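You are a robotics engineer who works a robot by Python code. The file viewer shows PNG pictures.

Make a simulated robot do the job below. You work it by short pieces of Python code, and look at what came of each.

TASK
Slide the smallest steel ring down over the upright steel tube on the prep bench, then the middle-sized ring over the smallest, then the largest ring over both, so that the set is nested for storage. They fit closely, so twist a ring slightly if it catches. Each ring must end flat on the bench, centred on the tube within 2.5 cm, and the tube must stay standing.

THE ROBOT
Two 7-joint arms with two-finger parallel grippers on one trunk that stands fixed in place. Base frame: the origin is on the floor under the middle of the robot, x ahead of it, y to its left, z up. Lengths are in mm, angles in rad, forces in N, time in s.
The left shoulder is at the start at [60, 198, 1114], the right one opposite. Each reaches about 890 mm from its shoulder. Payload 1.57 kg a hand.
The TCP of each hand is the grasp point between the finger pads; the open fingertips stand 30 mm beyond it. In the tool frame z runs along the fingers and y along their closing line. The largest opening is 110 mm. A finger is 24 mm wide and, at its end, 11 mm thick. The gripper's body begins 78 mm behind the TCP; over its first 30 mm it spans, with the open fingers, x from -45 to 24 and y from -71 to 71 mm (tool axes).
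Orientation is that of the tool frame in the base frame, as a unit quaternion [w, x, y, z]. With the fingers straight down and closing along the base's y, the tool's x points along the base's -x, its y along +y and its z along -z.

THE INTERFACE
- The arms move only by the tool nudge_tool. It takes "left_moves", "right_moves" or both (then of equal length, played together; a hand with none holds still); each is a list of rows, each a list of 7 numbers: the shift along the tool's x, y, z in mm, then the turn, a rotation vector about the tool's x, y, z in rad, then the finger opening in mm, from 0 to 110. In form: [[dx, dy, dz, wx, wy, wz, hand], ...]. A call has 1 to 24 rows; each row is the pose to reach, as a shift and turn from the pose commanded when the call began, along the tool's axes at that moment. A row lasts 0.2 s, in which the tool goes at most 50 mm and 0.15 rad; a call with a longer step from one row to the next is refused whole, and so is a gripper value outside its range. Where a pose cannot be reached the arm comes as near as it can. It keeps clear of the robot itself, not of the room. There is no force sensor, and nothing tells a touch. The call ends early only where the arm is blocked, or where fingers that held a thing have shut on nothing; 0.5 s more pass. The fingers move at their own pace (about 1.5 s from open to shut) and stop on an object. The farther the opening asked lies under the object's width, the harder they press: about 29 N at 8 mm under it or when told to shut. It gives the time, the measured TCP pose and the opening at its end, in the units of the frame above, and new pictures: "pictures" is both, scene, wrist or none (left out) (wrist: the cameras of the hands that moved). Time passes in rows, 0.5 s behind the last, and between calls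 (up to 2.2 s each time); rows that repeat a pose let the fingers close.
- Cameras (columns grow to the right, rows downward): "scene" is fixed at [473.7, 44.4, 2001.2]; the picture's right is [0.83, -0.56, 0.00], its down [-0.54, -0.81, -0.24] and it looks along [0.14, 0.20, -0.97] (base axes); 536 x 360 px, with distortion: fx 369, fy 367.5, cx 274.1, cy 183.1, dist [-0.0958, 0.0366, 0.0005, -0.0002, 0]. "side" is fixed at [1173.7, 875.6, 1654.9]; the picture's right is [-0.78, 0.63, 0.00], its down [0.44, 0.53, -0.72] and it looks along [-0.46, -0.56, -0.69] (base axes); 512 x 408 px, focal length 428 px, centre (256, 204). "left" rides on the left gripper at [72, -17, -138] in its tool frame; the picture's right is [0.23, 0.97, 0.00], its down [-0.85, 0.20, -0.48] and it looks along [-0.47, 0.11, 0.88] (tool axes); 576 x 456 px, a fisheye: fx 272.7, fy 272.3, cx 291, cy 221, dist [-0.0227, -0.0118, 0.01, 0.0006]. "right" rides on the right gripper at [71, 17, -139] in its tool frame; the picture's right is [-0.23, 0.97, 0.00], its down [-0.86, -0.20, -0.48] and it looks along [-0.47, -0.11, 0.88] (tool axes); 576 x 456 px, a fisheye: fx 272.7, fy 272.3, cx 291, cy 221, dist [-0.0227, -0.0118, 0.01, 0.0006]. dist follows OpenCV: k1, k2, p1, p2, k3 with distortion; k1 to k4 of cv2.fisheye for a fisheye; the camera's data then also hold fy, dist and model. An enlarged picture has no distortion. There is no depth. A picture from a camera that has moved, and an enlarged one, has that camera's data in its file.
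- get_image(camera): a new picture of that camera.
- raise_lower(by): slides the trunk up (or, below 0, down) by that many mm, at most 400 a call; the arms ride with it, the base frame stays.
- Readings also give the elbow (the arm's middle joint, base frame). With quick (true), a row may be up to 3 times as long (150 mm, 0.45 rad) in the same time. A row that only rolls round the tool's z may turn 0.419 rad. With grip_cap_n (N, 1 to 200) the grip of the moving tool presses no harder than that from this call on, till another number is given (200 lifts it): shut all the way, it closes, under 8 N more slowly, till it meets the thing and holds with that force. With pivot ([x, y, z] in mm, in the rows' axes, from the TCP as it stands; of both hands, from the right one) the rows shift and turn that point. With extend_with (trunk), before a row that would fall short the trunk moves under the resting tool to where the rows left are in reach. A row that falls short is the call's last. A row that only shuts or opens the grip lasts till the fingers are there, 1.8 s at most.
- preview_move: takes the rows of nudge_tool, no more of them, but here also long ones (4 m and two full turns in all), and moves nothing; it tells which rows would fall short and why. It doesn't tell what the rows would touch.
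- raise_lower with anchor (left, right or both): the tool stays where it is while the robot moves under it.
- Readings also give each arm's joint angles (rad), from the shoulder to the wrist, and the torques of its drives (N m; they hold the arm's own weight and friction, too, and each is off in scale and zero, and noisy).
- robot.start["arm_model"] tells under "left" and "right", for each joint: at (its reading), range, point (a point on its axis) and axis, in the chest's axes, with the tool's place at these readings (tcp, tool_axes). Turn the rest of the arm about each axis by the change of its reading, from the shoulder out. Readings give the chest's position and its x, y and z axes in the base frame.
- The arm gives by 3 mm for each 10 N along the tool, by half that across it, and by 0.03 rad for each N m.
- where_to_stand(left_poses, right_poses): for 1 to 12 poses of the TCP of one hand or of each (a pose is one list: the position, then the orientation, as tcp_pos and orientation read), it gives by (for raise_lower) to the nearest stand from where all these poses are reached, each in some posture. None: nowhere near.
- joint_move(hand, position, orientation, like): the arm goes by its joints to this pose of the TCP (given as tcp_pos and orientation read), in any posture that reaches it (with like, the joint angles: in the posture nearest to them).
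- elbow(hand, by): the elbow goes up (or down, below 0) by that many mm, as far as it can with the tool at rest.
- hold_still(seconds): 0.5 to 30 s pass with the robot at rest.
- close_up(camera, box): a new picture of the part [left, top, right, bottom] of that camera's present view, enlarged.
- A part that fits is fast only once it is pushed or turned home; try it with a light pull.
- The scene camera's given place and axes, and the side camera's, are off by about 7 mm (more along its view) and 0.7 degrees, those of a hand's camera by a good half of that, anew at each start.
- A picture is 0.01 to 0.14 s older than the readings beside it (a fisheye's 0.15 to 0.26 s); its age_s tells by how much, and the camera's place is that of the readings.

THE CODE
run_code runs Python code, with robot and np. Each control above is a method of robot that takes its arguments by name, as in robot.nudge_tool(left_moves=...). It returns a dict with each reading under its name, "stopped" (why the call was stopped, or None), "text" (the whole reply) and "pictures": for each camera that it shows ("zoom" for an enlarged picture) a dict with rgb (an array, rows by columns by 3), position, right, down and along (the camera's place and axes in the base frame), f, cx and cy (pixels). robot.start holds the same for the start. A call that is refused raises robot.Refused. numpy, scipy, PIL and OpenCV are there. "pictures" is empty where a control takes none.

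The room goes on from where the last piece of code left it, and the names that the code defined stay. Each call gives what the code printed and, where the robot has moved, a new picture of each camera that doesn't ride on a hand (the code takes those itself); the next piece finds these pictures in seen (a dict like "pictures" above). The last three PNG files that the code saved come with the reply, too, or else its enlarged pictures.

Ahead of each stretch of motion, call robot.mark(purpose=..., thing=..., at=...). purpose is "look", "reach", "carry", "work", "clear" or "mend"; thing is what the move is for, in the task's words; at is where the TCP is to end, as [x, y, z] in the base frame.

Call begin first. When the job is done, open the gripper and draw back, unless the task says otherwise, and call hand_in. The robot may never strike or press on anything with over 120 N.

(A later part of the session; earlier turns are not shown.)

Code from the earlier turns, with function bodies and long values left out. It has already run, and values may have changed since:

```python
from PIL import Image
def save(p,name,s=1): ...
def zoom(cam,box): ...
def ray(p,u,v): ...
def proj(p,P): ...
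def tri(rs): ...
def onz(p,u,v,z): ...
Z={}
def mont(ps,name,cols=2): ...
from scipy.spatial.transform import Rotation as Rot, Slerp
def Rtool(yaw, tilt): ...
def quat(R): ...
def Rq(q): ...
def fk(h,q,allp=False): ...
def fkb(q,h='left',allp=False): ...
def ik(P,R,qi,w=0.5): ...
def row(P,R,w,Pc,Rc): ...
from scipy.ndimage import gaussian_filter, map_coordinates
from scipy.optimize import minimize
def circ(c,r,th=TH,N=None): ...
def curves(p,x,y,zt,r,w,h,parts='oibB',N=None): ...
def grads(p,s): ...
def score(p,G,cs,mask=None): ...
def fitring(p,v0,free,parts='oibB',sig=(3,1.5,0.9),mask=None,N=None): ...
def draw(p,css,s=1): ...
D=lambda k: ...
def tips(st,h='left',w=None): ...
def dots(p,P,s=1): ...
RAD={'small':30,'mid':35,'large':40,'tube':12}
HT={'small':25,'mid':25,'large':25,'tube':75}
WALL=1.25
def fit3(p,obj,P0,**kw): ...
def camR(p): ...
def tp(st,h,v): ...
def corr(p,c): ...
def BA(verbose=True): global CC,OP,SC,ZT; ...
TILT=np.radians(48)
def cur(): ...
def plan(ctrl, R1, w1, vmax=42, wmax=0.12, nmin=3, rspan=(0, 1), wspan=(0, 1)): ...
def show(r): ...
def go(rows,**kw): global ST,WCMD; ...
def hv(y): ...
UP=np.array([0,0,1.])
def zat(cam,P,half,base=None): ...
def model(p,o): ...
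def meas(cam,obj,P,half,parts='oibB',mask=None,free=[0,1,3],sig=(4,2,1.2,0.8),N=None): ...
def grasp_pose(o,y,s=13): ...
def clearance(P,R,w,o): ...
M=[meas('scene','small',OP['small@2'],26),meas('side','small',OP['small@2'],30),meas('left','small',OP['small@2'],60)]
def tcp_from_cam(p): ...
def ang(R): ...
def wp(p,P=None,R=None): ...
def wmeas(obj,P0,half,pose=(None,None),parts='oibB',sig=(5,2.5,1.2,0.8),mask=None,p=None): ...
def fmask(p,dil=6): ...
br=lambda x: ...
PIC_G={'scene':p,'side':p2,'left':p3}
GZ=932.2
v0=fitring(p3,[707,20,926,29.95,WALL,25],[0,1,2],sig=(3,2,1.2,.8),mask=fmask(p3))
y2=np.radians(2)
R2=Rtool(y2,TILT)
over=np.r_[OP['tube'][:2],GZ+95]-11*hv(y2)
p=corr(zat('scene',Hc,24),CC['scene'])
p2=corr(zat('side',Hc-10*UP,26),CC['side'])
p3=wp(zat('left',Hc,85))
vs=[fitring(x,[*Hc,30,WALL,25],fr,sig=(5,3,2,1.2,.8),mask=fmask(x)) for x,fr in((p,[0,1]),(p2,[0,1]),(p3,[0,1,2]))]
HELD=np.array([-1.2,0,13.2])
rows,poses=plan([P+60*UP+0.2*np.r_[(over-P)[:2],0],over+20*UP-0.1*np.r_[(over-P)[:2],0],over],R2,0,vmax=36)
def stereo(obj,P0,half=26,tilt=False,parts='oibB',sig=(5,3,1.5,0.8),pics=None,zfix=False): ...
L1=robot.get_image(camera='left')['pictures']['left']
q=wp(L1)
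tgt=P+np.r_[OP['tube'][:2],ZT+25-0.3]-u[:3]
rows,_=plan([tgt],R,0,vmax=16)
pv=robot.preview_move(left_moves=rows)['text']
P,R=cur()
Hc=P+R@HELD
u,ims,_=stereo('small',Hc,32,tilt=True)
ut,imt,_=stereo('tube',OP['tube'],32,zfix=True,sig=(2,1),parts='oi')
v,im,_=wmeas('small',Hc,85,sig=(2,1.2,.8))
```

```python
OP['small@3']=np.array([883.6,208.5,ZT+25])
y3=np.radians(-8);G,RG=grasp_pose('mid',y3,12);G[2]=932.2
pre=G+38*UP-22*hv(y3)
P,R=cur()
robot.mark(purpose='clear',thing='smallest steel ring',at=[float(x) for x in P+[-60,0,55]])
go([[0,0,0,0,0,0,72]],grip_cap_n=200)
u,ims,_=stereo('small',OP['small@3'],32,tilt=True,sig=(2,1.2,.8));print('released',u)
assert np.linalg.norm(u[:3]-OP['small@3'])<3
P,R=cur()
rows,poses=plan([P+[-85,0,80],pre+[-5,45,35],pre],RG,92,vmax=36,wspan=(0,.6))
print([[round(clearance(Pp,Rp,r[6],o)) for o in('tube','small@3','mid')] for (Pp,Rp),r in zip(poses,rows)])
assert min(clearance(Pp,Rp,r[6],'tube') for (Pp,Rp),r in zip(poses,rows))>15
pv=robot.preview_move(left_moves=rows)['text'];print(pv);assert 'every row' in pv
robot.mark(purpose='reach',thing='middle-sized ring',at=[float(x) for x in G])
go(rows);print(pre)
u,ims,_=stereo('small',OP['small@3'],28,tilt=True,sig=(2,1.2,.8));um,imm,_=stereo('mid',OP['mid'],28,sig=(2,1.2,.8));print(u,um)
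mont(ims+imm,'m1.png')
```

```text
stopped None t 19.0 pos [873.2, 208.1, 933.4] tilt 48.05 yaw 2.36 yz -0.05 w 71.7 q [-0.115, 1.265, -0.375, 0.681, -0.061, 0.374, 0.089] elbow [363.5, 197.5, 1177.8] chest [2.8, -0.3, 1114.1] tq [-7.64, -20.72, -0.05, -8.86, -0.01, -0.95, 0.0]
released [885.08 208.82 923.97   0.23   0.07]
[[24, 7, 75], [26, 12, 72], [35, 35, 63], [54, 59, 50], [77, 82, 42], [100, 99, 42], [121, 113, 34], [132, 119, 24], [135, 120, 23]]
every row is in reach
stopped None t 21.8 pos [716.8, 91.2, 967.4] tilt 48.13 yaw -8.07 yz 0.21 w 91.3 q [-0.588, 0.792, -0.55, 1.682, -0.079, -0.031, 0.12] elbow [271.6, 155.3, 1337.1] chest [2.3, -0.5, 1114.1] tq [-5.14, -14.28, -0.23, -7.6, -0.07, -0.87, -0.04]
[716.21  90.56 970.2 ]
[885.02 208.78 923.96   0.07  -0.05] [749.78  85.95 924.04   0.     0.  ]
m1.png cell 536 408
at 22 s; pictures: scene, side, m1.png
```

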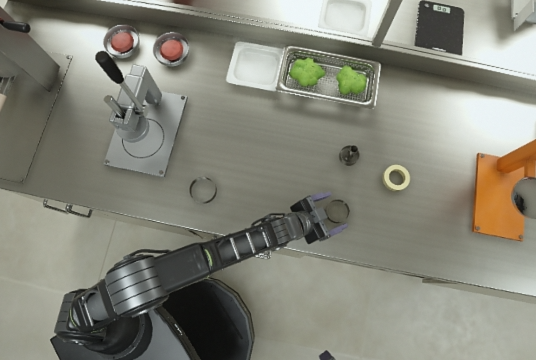

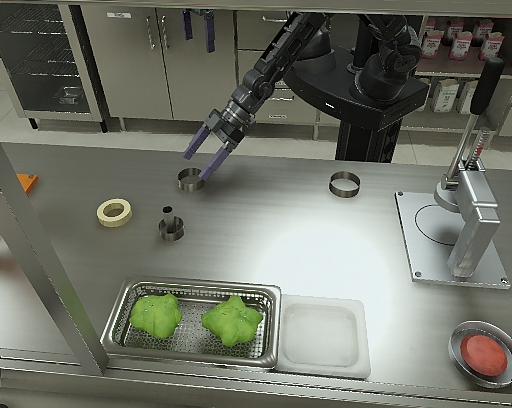

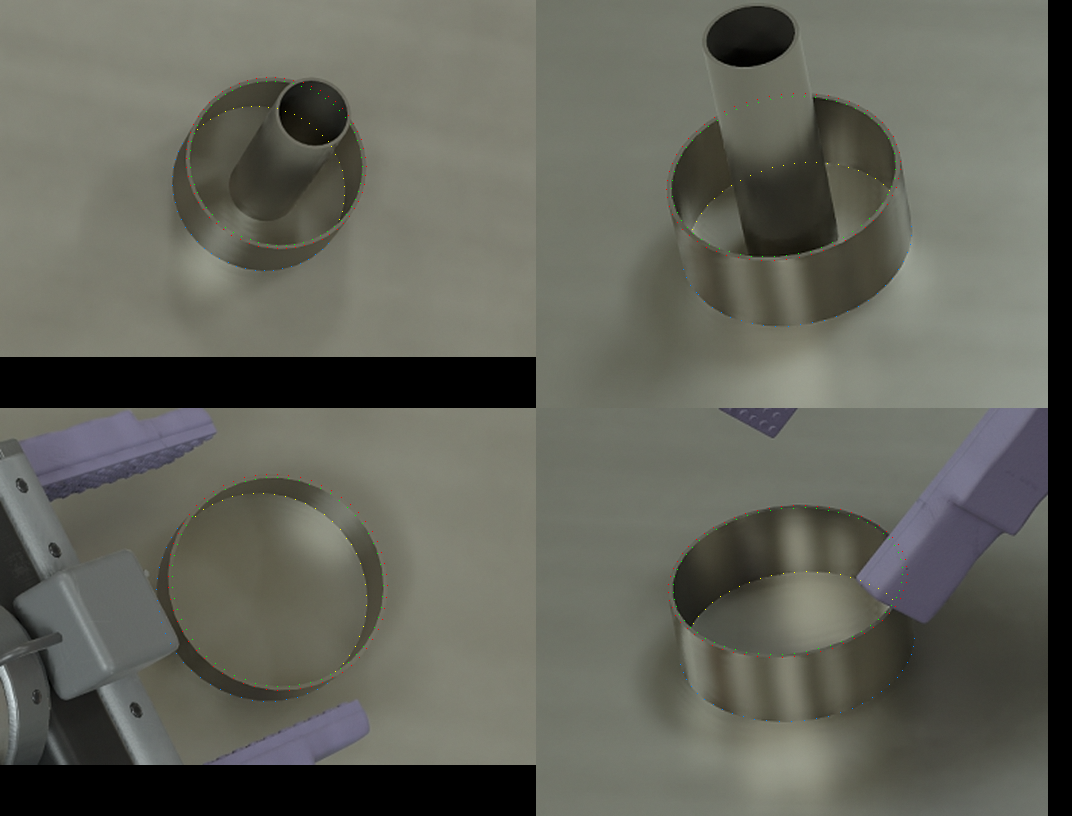

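```python
OP['small@3']=u[:3].copy()
def wbest(obj,P0,half,parts='oibB',p=None,extra=None):
    b=obj.split('@')[0]
    if p is None: p=zat('left',np.array(P0)-UP*HT[b]/2,half)
    q=wp(p);m=fmask(q);d=P0-q['position'];d/=np.linalg.norm(d);G_=grads(q,.8);best=None
    if extra is not None: m=m*extra
    for k in (-4,-2,0,2,4):
        v=fitring(q,[*(P0+k*d),RAD[b]*0.998,WALL,HT[b]],[1,2],sig=(6,3,1.5),parts=parts,mask=m)
        v=fitring(q,v,[0,1,2],sig=(1.2,.8),parts=parts,mask=m);s=score(q,G_,curves(q,*v,parts=parts),m)
        if best is None or s>best[0]: best=(s,v)
    return best[1][:3],draw(q,[curves(q,*best[1])]),p
v,im,_=wbest('mid',OP['mid'],70);print(v)
assert np.linalg.norm(v-OP['mid'])<5
G=v-RG@np.array([-1.95,0,13.4])-0.5*hv(y3);print(G)
rows,_=plan([G+14*UP-6*hv(y3),G],RG,88,vmax=14,nmin=4)
robot.mark(purpose='reach',thing='middle-sized ring',at=[float(x) for x in G])
go(rows)
um,imm,picsA=stereo('mid',OP['mid'],26,sig=(2,1.2,.8));print(um)
assert np.linalg.norm(um[:3]-OP['mid'])<1
go([[0,0,0,0,0,0,0]],grip_cap_n=6)
um,imm,picsB=stereo('mid',OP['mid'],26,sig=(4,2,1.2,.8),tilt=True);print(um)
v,im,_=wbest('mid',um[:3],90);P,R=cur();print(v,R.T@(v-P))
mont(imm+[im],'m1.png',3)
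```

```text
[750.53  86.54 923.82]
[738.88  88.17 931.34]
stopped None t 23.0 pos [738.9, 88.3, 932.8] tilt 47.70 yaw -8.15 yz -0.28 w 87.9 q [-0.494, 0.901, -0.482, 1.571, -0.082, -0.044, 0.12] elbow [298.8, 155.8, 1308.3] chest [2.6, -0.5, 1114.1] tq [-6.12, -16.35, -0.15, -6.83, 0.04, -0.98, 0.01]
[749.78  85.88 924.08   0.     0.  ]
stopped None t 24.7 pos [739.1, 88.3, 933.0] tilt 47.71 yaw -8.20 yz -0.39 w 68.2 q [-0.49, 0.901, -0.478, 1.569, -0.082, -0.044, 0.12] elbow [298.3, 154.7, 1310.3] chest [2.4, -0.6, 1114.1] tq [-5.9, -15.93, -0.3, -7.56, 0.09, -0.95, -0.03]
[749.99  86.61 924.09  -0.01  -0.09]
[749.88  86.56 924.76] [-1.25 -0.13 13.62]
m1.png cell 576 576
at 25 s; pictures: scene, side, m1.png
```

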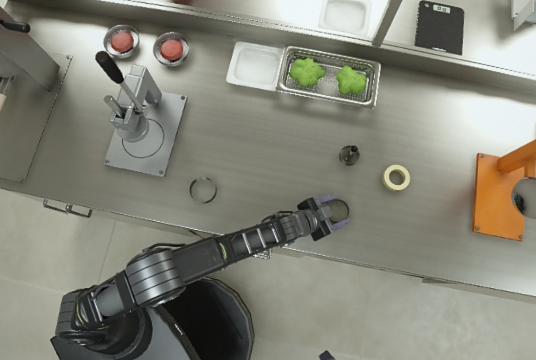

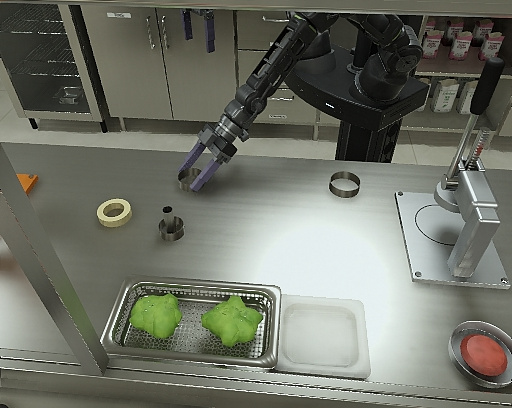

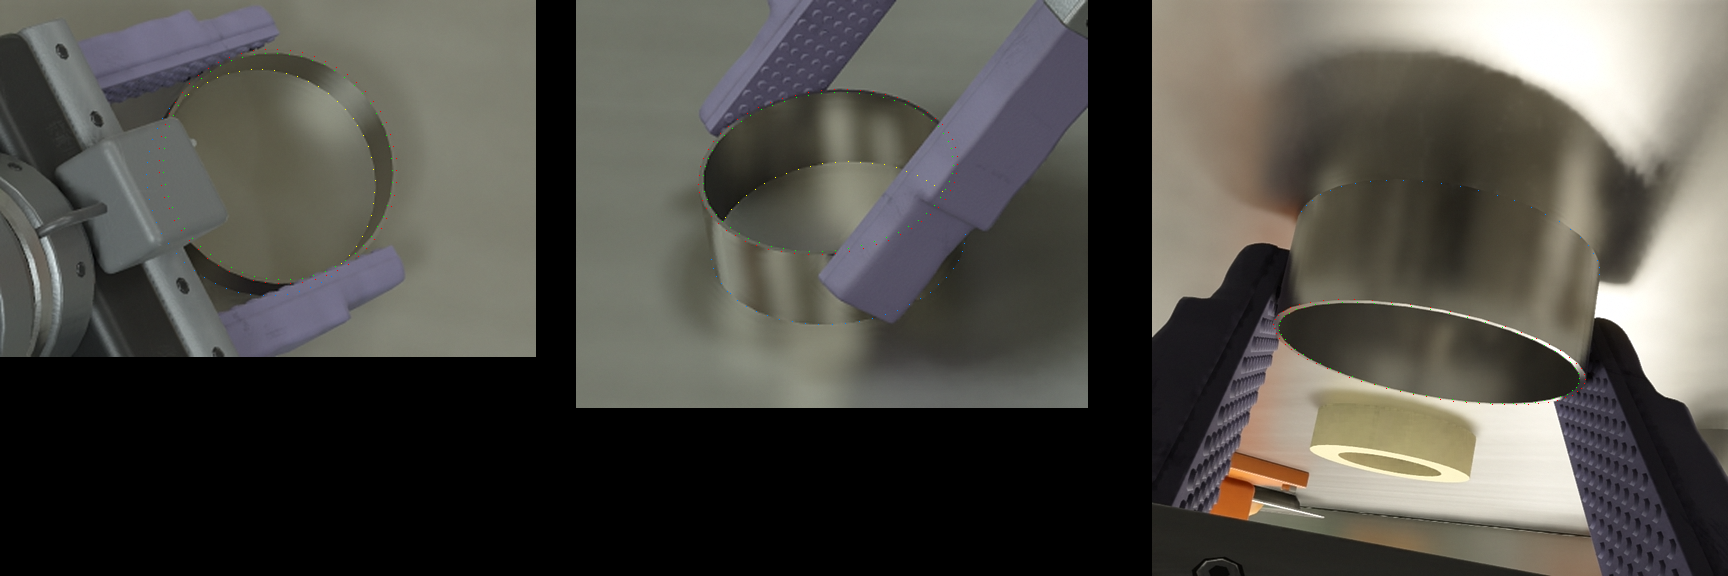

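```python
def radial(p,c,r,rng_=0.7,n=720,s=0.8):
    th=np.linspace(0,2*np.pi,n,endpoint=False);rs=np.linspace(-rng_,rng_,29)
    g=gaussian_filter(np.log(p['rgb'].astype(float).mean(2)+20),s);m=fmask(p,4)
    I=np.array([map_coordinates(g,proj(p,circ(c,r+d,th))[:,::-1].T,order=3) for d in rs])
    dI=np.gradient(I,axis=0);sg=np.sign(dI[10:19].sum(0));w=np.maximum(dI*sg,0)**2
    off=(w*rs[:,None]).sum(0)/(w.sum(0)+1e-12);wt=np.minimum(np.abs(dI.sum(0)),0.25)*map_coordinates(m,proj(p,circ(c,r,th))[:,::-1].T,order=0)
    return th,off,wt
def phase(p,c,r,N=None):
    from scipy.ndimage import gaussian_filter1d as g1d
    th,off,wt=radial(p,c,r);off=off-g1d(off*wt,15,mode='wrap')/(g1d(wt,15,mode='wrap')+1e-9)
    sp={k:2*(wt*off*np.exp(1j*k*th)).sum()/wt.sum() for k in range(12,50)}
    k=max(sp,key=lambda k:abs(sp[k])) if N is None else N
    return k,round(abs(sp[k]),3),round(np.degrees(np.angle(sp[k]))/k%(360/k),2)
def ph(p,obj,c,N=None):
    v=fitring(p,[*c,RAD[obj],WALL,25],[0,1,3],sig=(1.2,.8),mask=fmask(p));return phase(p,v[:3],v[3]-WALL,N)
print('large',ph(corr(Z['l_large'],CC['left']),'large',OP['large']),ph(corr(Z['sc_large'],CC['scene']),'large',OP['large']))
print('small start',ph(corr(Z['sc_small'],CC['scene']),'small',OP['small']),ph(corr(Z['si_small'],CC['side']),'small',OP['small']))
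print('small moved',ph(M[0][1],'small',OP['small@2']),ph(M[1][1],'small',OP['small@2']))
print('small gripped',ph(PIC_G['scene'],'small',[705.74,18.63,924]),ph(PIC_G['side'],'small',[705.74,18.63,924]))
pn=[corr(zat(c,OP['small@3']-10*UP,24),CC[c]) for c in('scene','side')]
print('small placed',[ph(x,'small',OP['small@3']) for x in pn])
print('mid start',ph(corr(Z['sc_mid'],CC['scene']),'mid',OP['mid']),ph(corr(Z['si_mid'],CC['side']),'mid',OP['mid']))
print('mid before',[ph(x,'mid',OP['mid']) for x in picsA])
print('mid gripped',[ph(x,'mid',um[:3]) for x in picsB])
```

```text
large (32, np.float64(0.074), np.float64(8.01)) (32, np.float64(0.07), np.float64(7.91))
small start (32, np.float64(0.052), np.float64(6.33)) (32, np.float64(0.042), np.float64(6.22))
small moved (32, np.float64(0.055), np.float64(8.22)) (32, np.float64(0.045), np.float64(7.62))
small gripped (32, np.float64(0.051), np.float64(10.59)) (30, np.float64(0.053), np.float64(10.08))
small placed [(32, np.float64(0.049), np.float64(10.23)), (32, np.float64(0.047), np.float64(10.14))]
mid start (32, np.float64(0.061), np.float64(7.31)) (32, np.float64(0.057), np.float64(7.71))
mid before [(32, np.float64(0.053), np.float64(7.48)), (32, np.float64(0.043), np.float64(7.77))]
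mid gripped [(32, np.float64(0.048), np.float64(7.33)), (32, np.float64(0.055), np.float64(7.37))]
at 25 s; pictures: 192_zoom.png, 194_zoom.png
```

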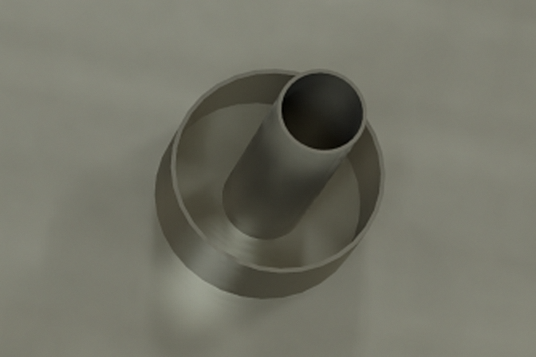

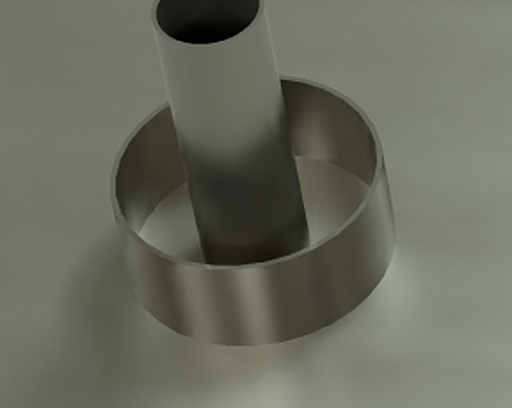

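```python
P,R=cur();HELD=np.array([-1.25,-0.1,13.6]);RH=R.copy();YH=np.radians(-8.2)
def Rz(a): return Rot.from_euler('z',a).as_matrix()
def hold_pose(c,ydeg): Rr=Rz(np.radians(ydeg)-YH)@RH;return np.array(c,float)-Rr@HELD,Rr
C=OP['small@3']
for y in (-20,-16,-12,10,14,18,21):
    rs=[row(*hold_pose(C+95*UP,y/2),0,P,R)]+[row(*hold_pose(C+dz*UP,y),0,P,R) for dz in (30,0)]
    print(y,robot.preview_move(left_moves=rs)['text'][:160],[round(ik(*hold_pose(C+dz*UP,y),np.array([-0.115,1.26,-0.375,0.689,-0.061,0.368,0.089]))[0][3],2) for dz in(95,30,0)])
over,R2=hold_pose(C+95*UP,8)
dxy=np.r_[(over-P)[:2],0]
rows,poses=plan([P+110*UP,P+125*UP+0.3*dxy,over+22*UP-0.1*dxy,over],R2,0,vmax=34)
for Pp,Rp in poses: print(Pp+Rp@HELD-25*UP,round(np.linalg.norm((Pp+Rp@HELD-OP['tube'])[:2]),1))
assert all((Pp+Rp@HELD)[2]-25>988 or np.linalg.norm((Pp+Rp@HELD-OP['tube'])[:2])>100 for Pp,Rp in poses)
pv=robot.preview_move(left_moves=rows)['text'];print(pv);assert 'every row' in pv
robot.mark(purpose='carry',thing='middle-sized ring',at=[float(x) for x in over-95*UP])
go(rows);print(over)
P,R=cur();u,ims,_=stereo('mid',P+R@HELD,30,tilt=True)
v,im,_=wbest('mid',P+R@HELD,90);print(P+R@HELD,u,R.T@(v-P))
vs,im2,_=wbest('small',C,60);print(vs,v-vs,u[:3]-C)
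mont(ims+[im,im2],'m1.png')
```

```text
-20 every row is in reach [np.float64(0.22), np.float64(0.22), np.float64(0.22)]
-16 every row is in reach [np.float64(0.22), np.float64(0.36), np.float64(0.36)]
-12 every row is in reach [np.float64(0.36), np.float64(0.5), np.float64(0.49)]
10 every row is in reach [np.float64(0.47), np.float64(0.57), np.float64(0.56)]
14 every row is in reach [np.float64(0.38), np.float64(0.5), np.float64(0.5)]
18 every row is in reach [np.float64(0.22), np.float64(0.38), np.float64(0.37)]
21 every row is in reach [np.float64(0.22), np.float64(0.22), np.float64(0.22)]
[749.98  86.77 908.22] 182.0
[751.3   88.17 929.85] 180.1
[757.37  93.87 960.99] 171.8
[771.35 106.56 988.1 ] 152.9
[ 792.62  125.71 1004.81] 124.3
[ 816.87  147.49 1011.63] 91.7
[ 841.68  169.77 1011.77] 58.3
[ 865.41  191.11 1006.64] 26.4
[880.31 204.52 999.03] 6.5
[885.02 208.78 993.96] 1.2
every row is in reach
stopped None t 27.8 pos [874.1, 206.8, 1027.4] tilt 47.76 yaw 7.87 yz -0.35 w 68.2 q [-0.23, 1.201, -0.571, 0.59, 0.042, 0.586, 0.192] elbow [356.5, 180.4, 1208.8] chest [2.8, -0.4, 1114.1] tq [-6.93, -20.63, -1.29, -8.95, -0.13, -1.0, 0.03]
[ 874.2   207.41 1027.18]
[ 884.93  208.15 1019.18] [ 883.71  208.54 1018.78    0.09    0.09] [-0.93 -0.21 12.88]
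[884.52 207.06 923.75] [-0.32  0.88 95.69] [-1.31 -0.23 94.83]
m1.png cell 576 576
at 28 s; pictures: scene, side, m1.png
```

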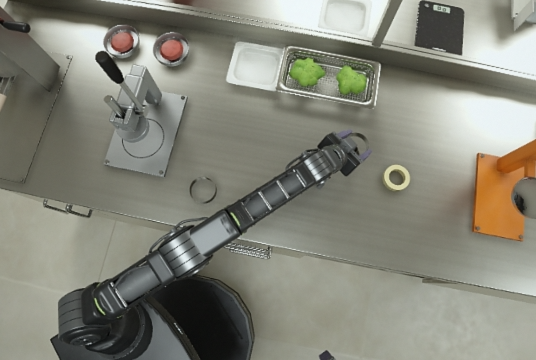

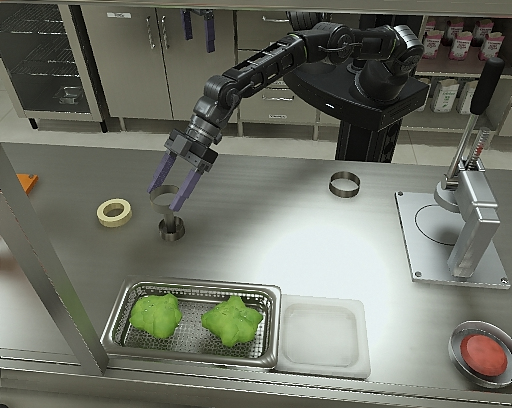

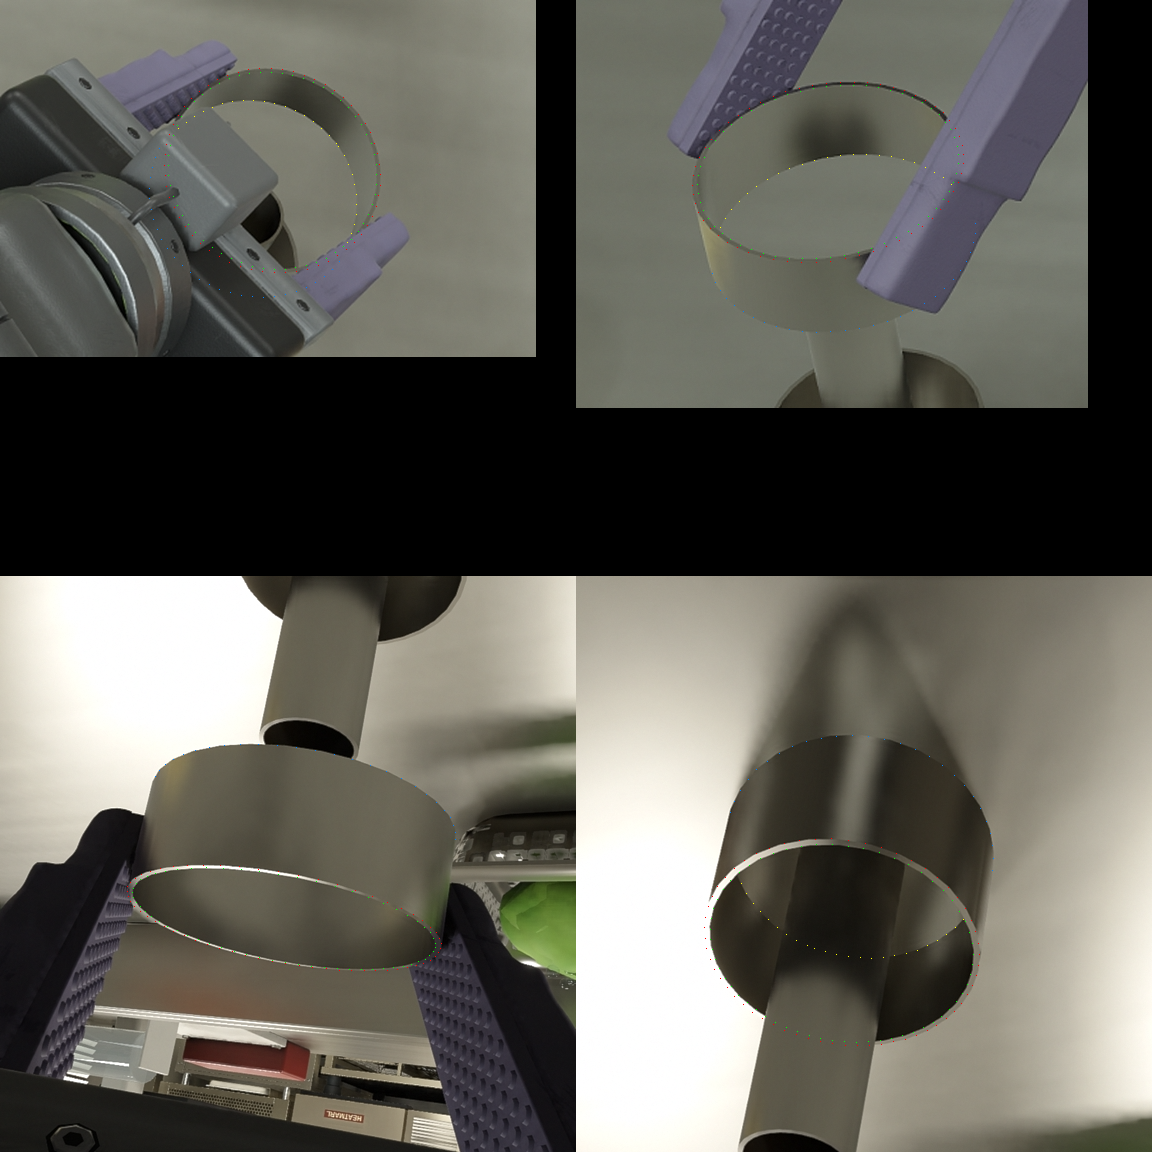

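```python
def rel(d,dyaw,vmax=14,nmin=3):
    P,R=cur();R1=Rz(np.radians(dyaw))@R;P1=P+R@HELD+np.array(d)-R1@HELD
    rows,_=plan([P1],R1,0,vmax=vmax,nmin=nmin,wmax=0.06)
    pv=robot.preview_move(left_moves=rows)['text'];assert 'every row' in pv,pv
    go(rows)
rel([1.5,-0.4,-64.8],8.3)
def check(held,low):
    P,R=cur();Hc=P+R@HELD
    v,im,pw=wbest(held,Hc,100)
    vs,im2,_=wbest(low,OP[low],100,p=pw,parts='b' if (Hc-OP[low])[2]<27 else 'oib')
    best=None;pics=None
    for d in ([0,0,0],[1.5,0,0],[-1.5,0,0],[0,1.5,0],[0,-1.5,0]):
        u,ims,pics=stereo(held,Hc+d,32,tilt=True,pics=pics,sig=(3,1.5,.8))
        N=Rot.from_rotvec([u[3]/57.3,u[4]/57.3,0]).as_matrix()
        s=sum(score(x,grads(x,.8),curves(x,*u[:3],RAD[held],WALL,25,N=N),fmask(x)) for x in pics)
        if best is None or s>best[0]: best=(s,u,[draw(x,[curves(x,*u[:3],RAD[held],WALL,25,N=N),model(x,low)]) for x in pics])
    s,u,ims=best
    print('in hand',R.T@(v-P),'| wrist rel',v-vs,'| stereo rel',u[:3]-OP[low],'tilt',u[3:],'| reading rel',Hc-OP[low])
    mont(ims+[im,im2],'m1.png');return u
u=check('mid','small@3')
```

```text
stopped None t 29.5 pos [876.1, 204.5, 963.8] tilt 48.02 yaw 16.13 yz -0.26 w 68.2 q [-0.236, 1.382, -0.719, 0.485, 0.0, 0.585, 0.49] elbow [365.2, 160.5, 1161.8] chest [2.9, -0.4, 1114.1] tq [-7.82, -21.34, -1.83, -8.41, -0.21, -0.95, -0.08]
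in hand [-0.86 -0.15 13.03] | wrist rel [ 1.77 -1.15 29.66] | stereo rel [ 1.77 -1.03 30.2 ] tilt [ 0.18 -0.17] | reading rel [ 1.64 -1.37 31.68]
m1.png cell 576 576
at 29 s; pictures: scene, side, m1.png
```

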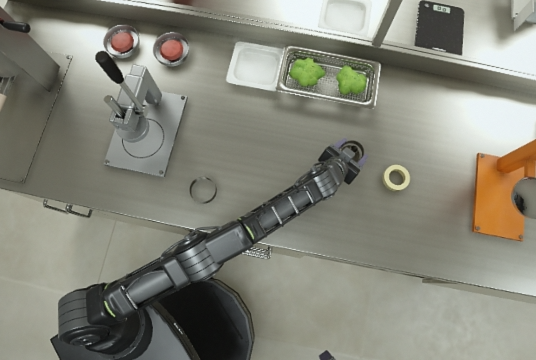

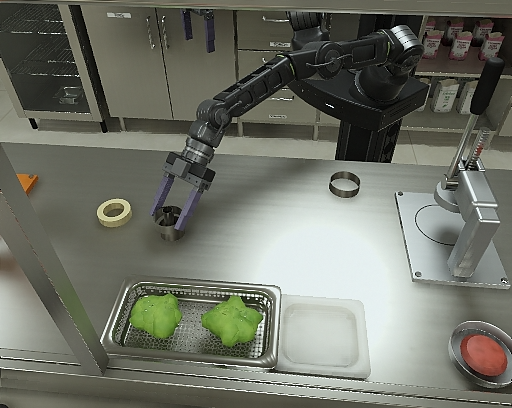

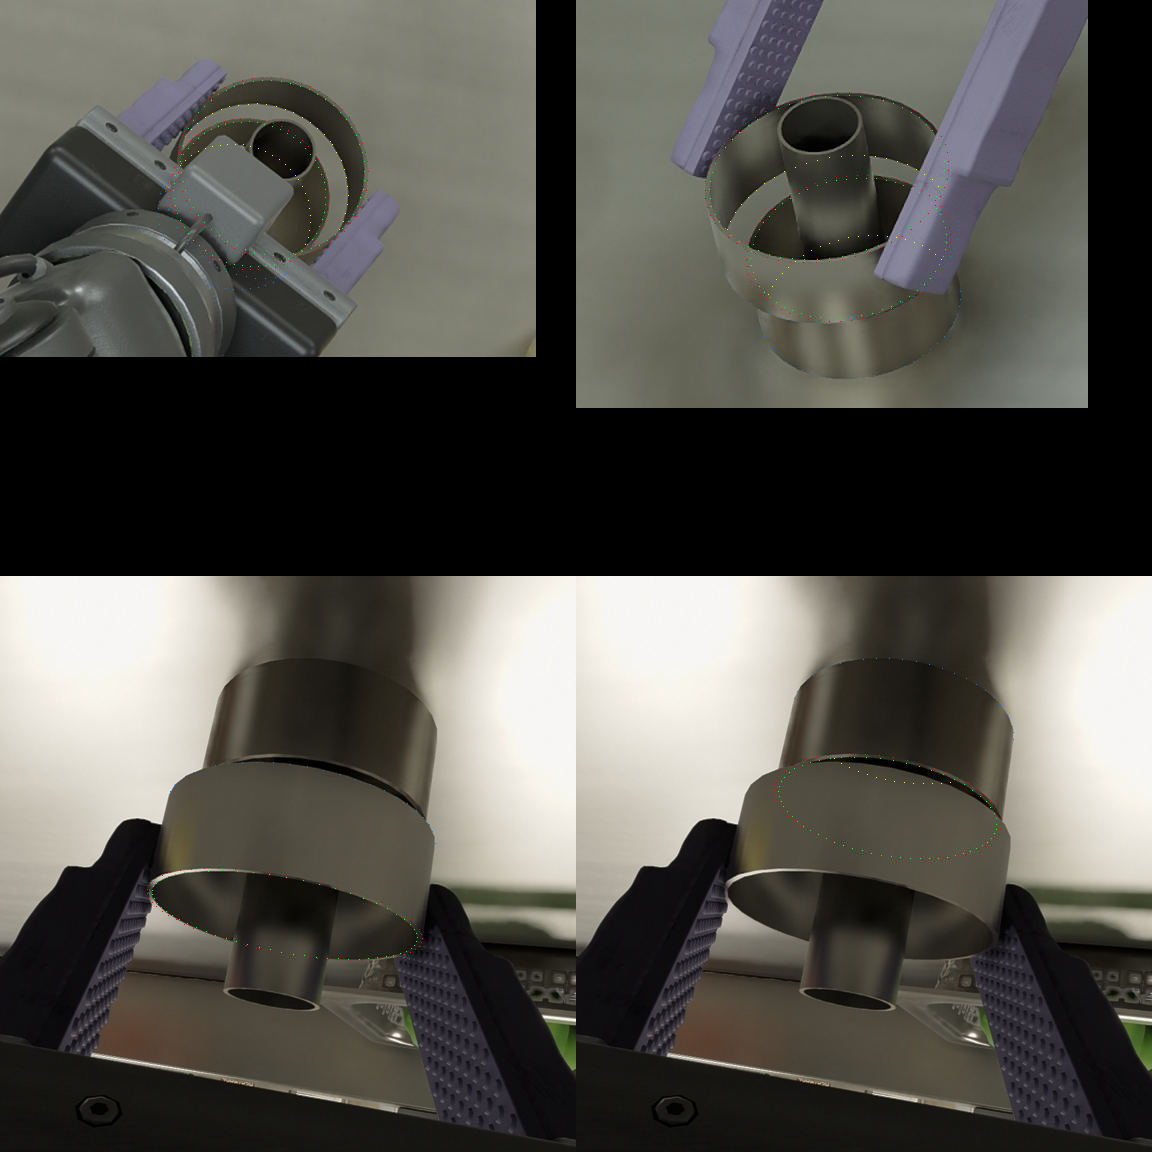

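```python
def steps(ds):
    P,R=cur();rows=[]
    for d in ds:
        R1=Rz(np.radians(d[3] if len(d)>3 else 0))@R;rows.append(row(P+R@HELD+np.array(d[:3])-R1@HELD,R1,0,P,R))
    go(rows)
steps([[-1.2,0.75,-1.2],[-1.75,1.1,-2.8],[-1.75,1.1,-4.8],[-1.75,1.1,-6.8],[-1.75,1.1,-8.5]])
u=check('mid','small@3')
```

```text
stopped None t 30.6 pos [874.2, 205.3, 957.6] tilt 48.11 yaw 16.07 yz -0.38 w 68.3 q [-0.25, 1.372, -0.723, 0.534, -0.002, 0.548, 0.496] elbow [365.1, 159.1, 1166.6] chest [2.5, -0.5, 1114.2] tq [-6.67, -17.38, -1.39, -6.17, -0.02, -0.31, 0.03]
in hand [-1.18 -0.02 13.5 ] | wrist rel [ 0.25  0.32 24.99] | stereo rel [ 0.05 -0.06 25.11] tilt [ 0.03 -0.09] | reading rel [-0.24 -0.59 25.49]
m1.png cell 576 576
at 31 s; pictures: scene, side, m1.png
```

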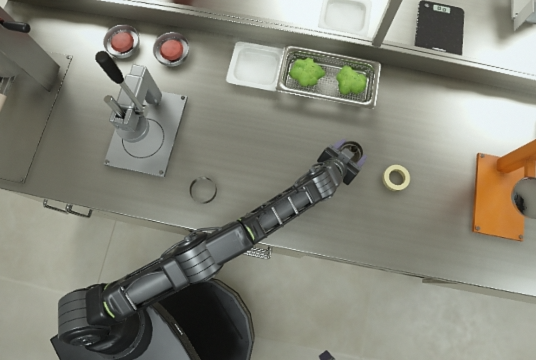

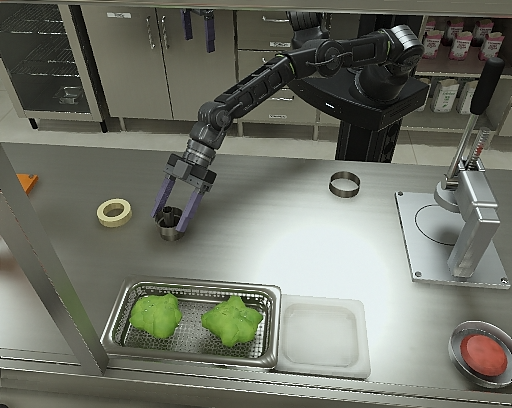

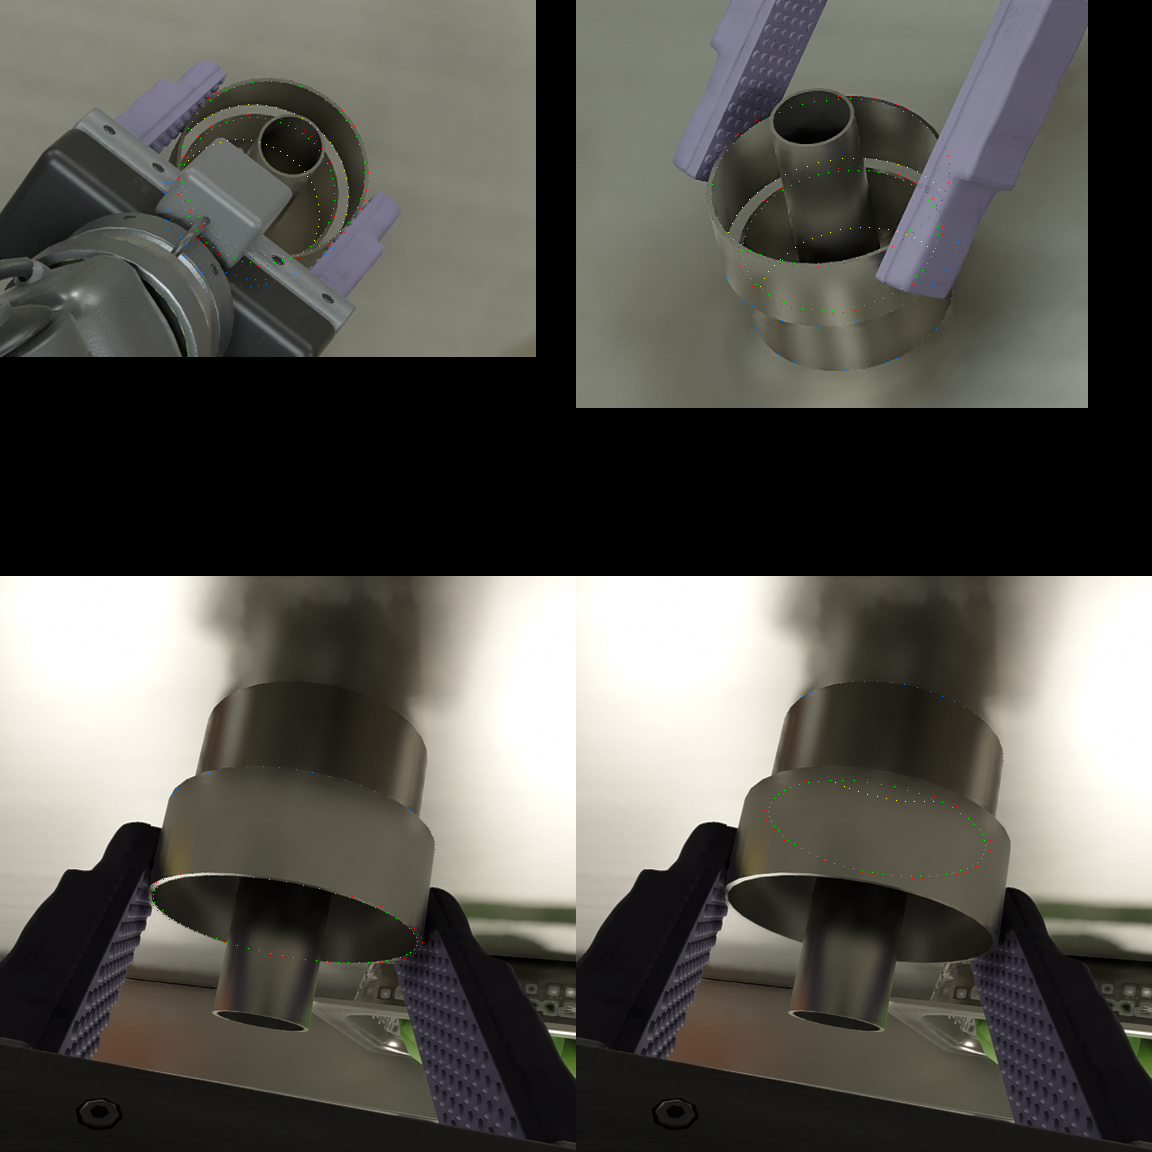

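```python
P,R=cur()
robot.mark(purpose='work',thing='middle-sized ring',at=[float(x) for x in hold_pose(C+27*UP,-15)[0]])
ds=[[0,0,3,0],[0,0,5.5,-1]]+[[0,0,6,-a] for a in (3.5,7,11,15,19,23,26.5,29.5,31)]
P,R=cur();print(robot.preview_move(left_moves=[row(P+R@HELD+np.array(d[:3])-Rz(np.radians(d[3]))@R@HELD,Rz(np.radians(d[3]))@R,0,P,R) for d in ds])['text'])
steps(ds)
u=check('mid','small@3')
```

```text
every row is in reach
stopped None t 33.4 pos [873.3, 212.9, 961.0] tilt 47.62 yaw -14.68 yz -0.56 w 68.1 q [0.07, 1.253, -0.056, 0.513, 0.093, 0.578, -0.522] elbow [361.5, 240.7, 1165.3] chest [2.9, -0.1, 1114.1] tq [-7.7, -21.31, 1.39, -8.41, 0.31, -0.88, -0.01]
in hand [-4.19 -0.23 18.13] | wrist rel [  5.   -11.83  19.24] | stereo rel [-0.71  1.82 27.92] tilt [-0.12  0.48] | reading rel [-1.23  1.19 28.8 ]
m1.png cell 576 576
at 33 s; pictures: scene, side, m1.png
```

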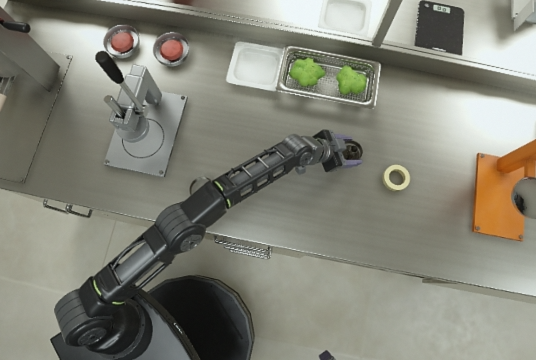

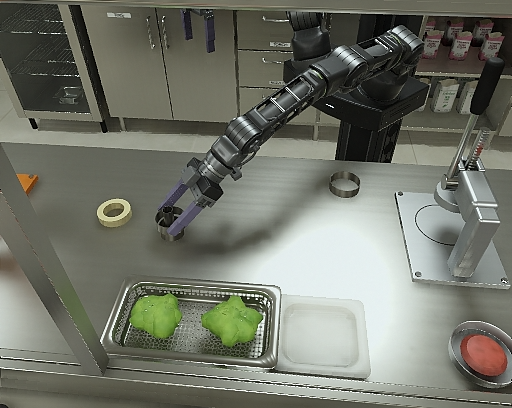

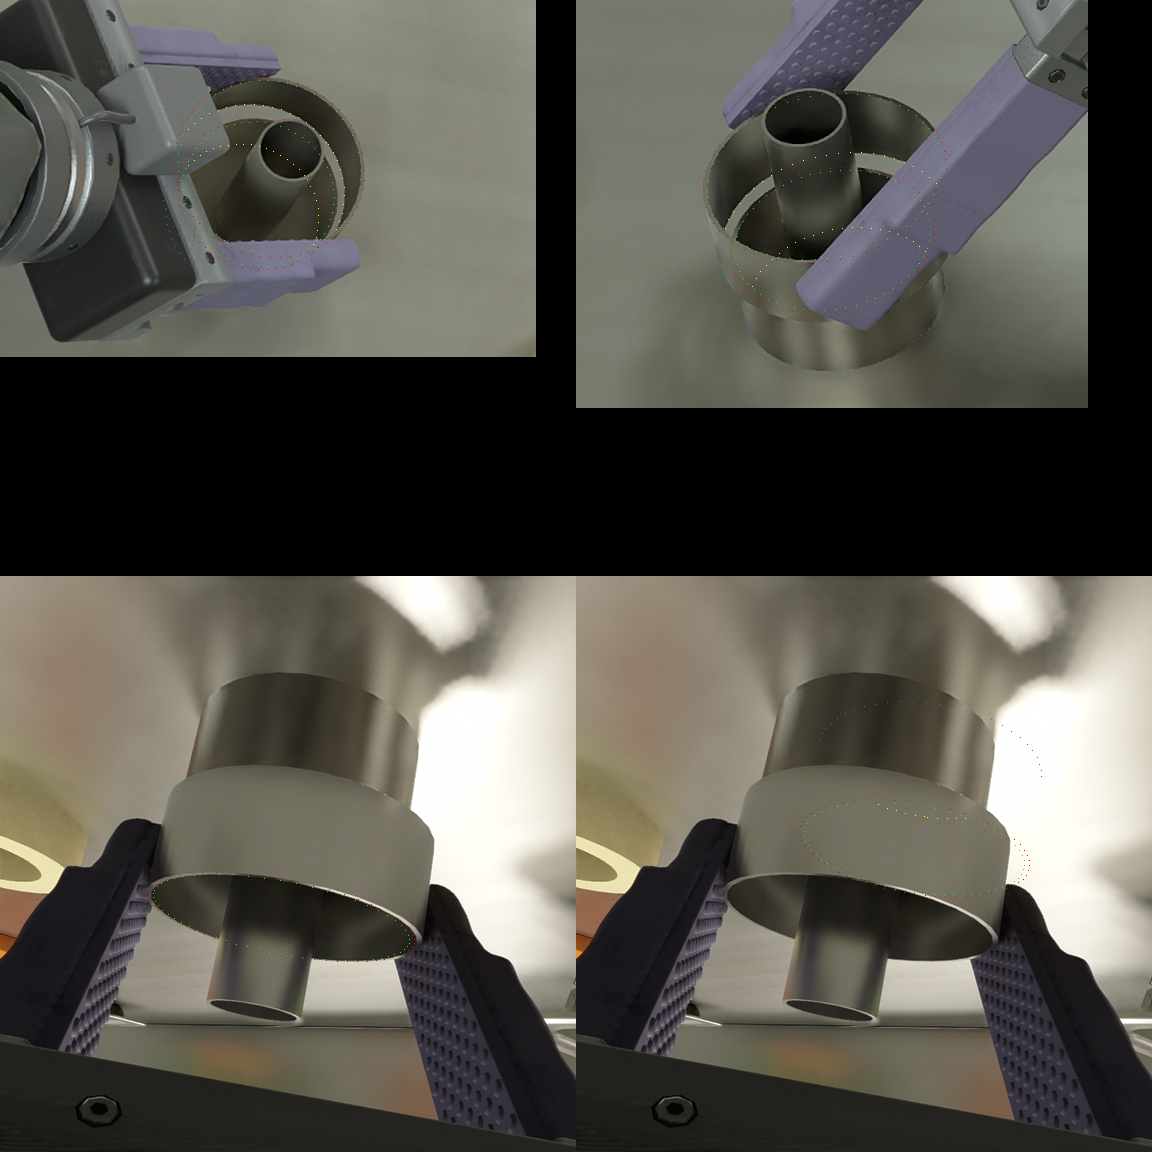

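```python
us,_,_=stereo('small',C,30,zfix=True,sig=(1.5,.8));print('small',us[:3]-C)
assert np.linalg.norm(us[:3]-C)<1
e=(us[:3]-u[:3]);print(e)
def wbest(obj,P0,half,parts='oibB',p=None,extra=None):
    b=obj.split('@')[0]
    if p is None: p=zat('left',np.array(P0)-UP*HT[b]/2,half)
    q=wp(p);m=fmask(q);d=P0-q['position'];d/=np.linalg.norm(d);G_=grads(q,.8);best=None
    for k in (-3,-1,1,3):
      for sg in ((4,2),(2,)):
        v=fitring(q,[*(P0+k*d),RAD[b]*0.998,WALL,HT[b]],[1,2],sig=sg,parts=parts,mask=m)
        v=fitring(q,v,[0,1,2],sig=(.8,),parts=parts,mask=m);s=score(q,G_,curves(q,*v,parts=parts),m)
        if np.linalg.norm(v[:3]-P0)>4: s*=0.5
        if best is None or s>best[0]: best=(s,v)
    return best[1][:3],draw(q,[curves(q,*best[1])]),p
robot.mark(purpose='carry',thing='middle-sized ring',at=[float(x) for x in hold_pose(C,-15)[0]])
steps([[e[0]*.7,e[1]*.7,-0.5],[e[0],e[1],-1.4],[e[0],e[1],-3],[e[0],e[1],-4.8],[e[0],e[1],-6.4]])
u=check('mid','small@3')
```

```text
small [0.01 0.13 0.  ]
[  0.72  -1.69 -27.92]
stopped None t 34.7 pos [873.9, 209.8, 954.3] tilt 47.62 yaw -14.68 yz -0.56 w 68.1 q [0.07, 1.276, -0.056, 0.489, 0.093, 0.579, -0.522] elbow [364.0, 239.8, 1159.1] chest [2.9, -0.1, 1114.1] tq [-7.63, -21.34, 1.57, -8.59, 0.37, -0.87, -0.01]
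in hand [-2.72  0.5  15.27] | wrist rel [ 2.64 -0.12 22.07] | stereo rel [ 0.57 -0.13 21.58] tilt [-0.22  0.43] | reading rel [-0.63 -1.91 22.1 ]
m1.png cell 576 576
at 35 s; pictures: scene, side, m1.png
```

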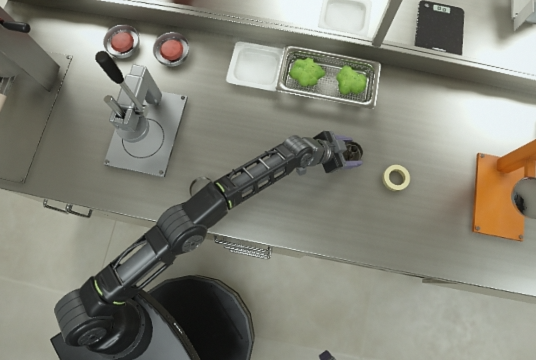

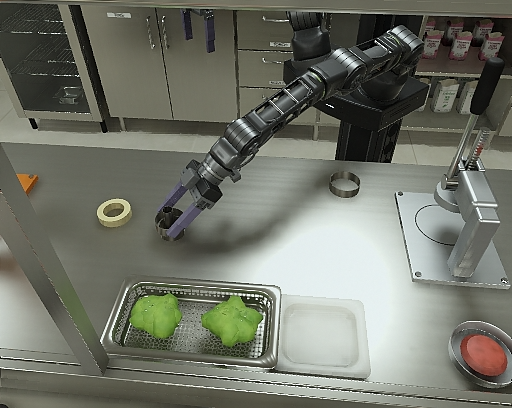

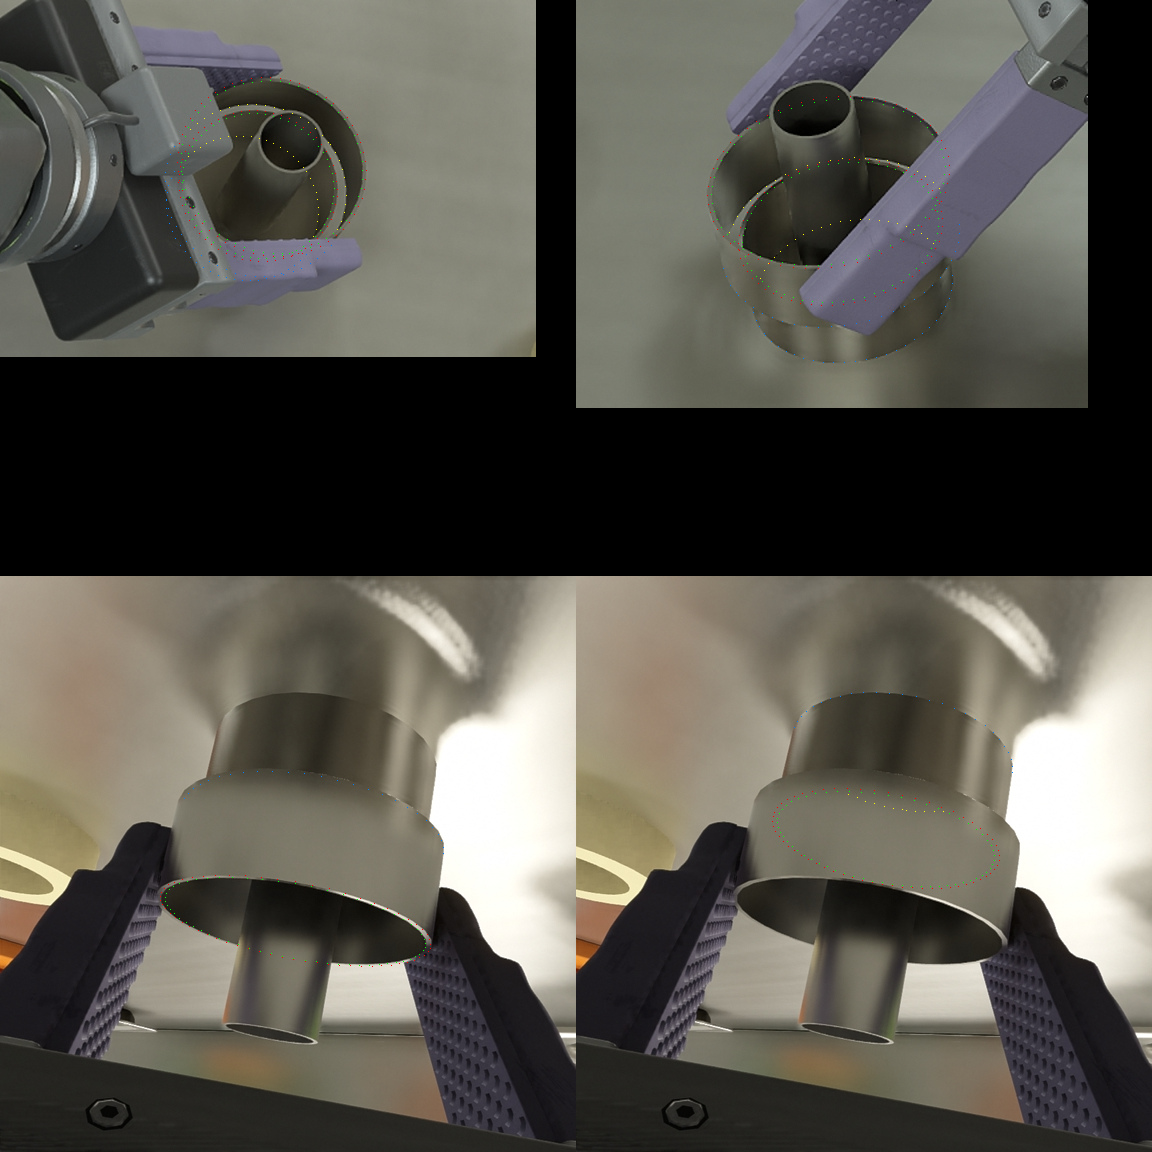

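```python
steps([[-0.2,0,-3],[-0.4,0,-8],[-0.5,0,-14],[-0.5,0,-19],[-0.5,0,-21.8]])
u=check('mid','small@3')
```

```text
stopped None t 35.9 pos [873.4, 211.3, 933.5] tilt 47.76 yaw -14.64 yz -0.43 w 68.1 q [0.084, 1.302, -0.044, 0.503, 0.096, 0.538, -0.541] elbow [363.8, 243.0, 1151.8] chest [2.7, -0.2, 1114.1] tq [-6.38, -20.18, 1.48, -7.65, 0.18, -0.59, 0.01]
in hand [-2.91  0.34 15.86] | wrist rel [ 2.48 -2.87  1.79] | stereo rel [-0.12 -0.59  0.14] tilt [-0.36  0.13] | reading rel [-1.1  -0.39  1.33]
m1.png cell 576 576
at 36 s; pictures: scene, side, m1.png
```

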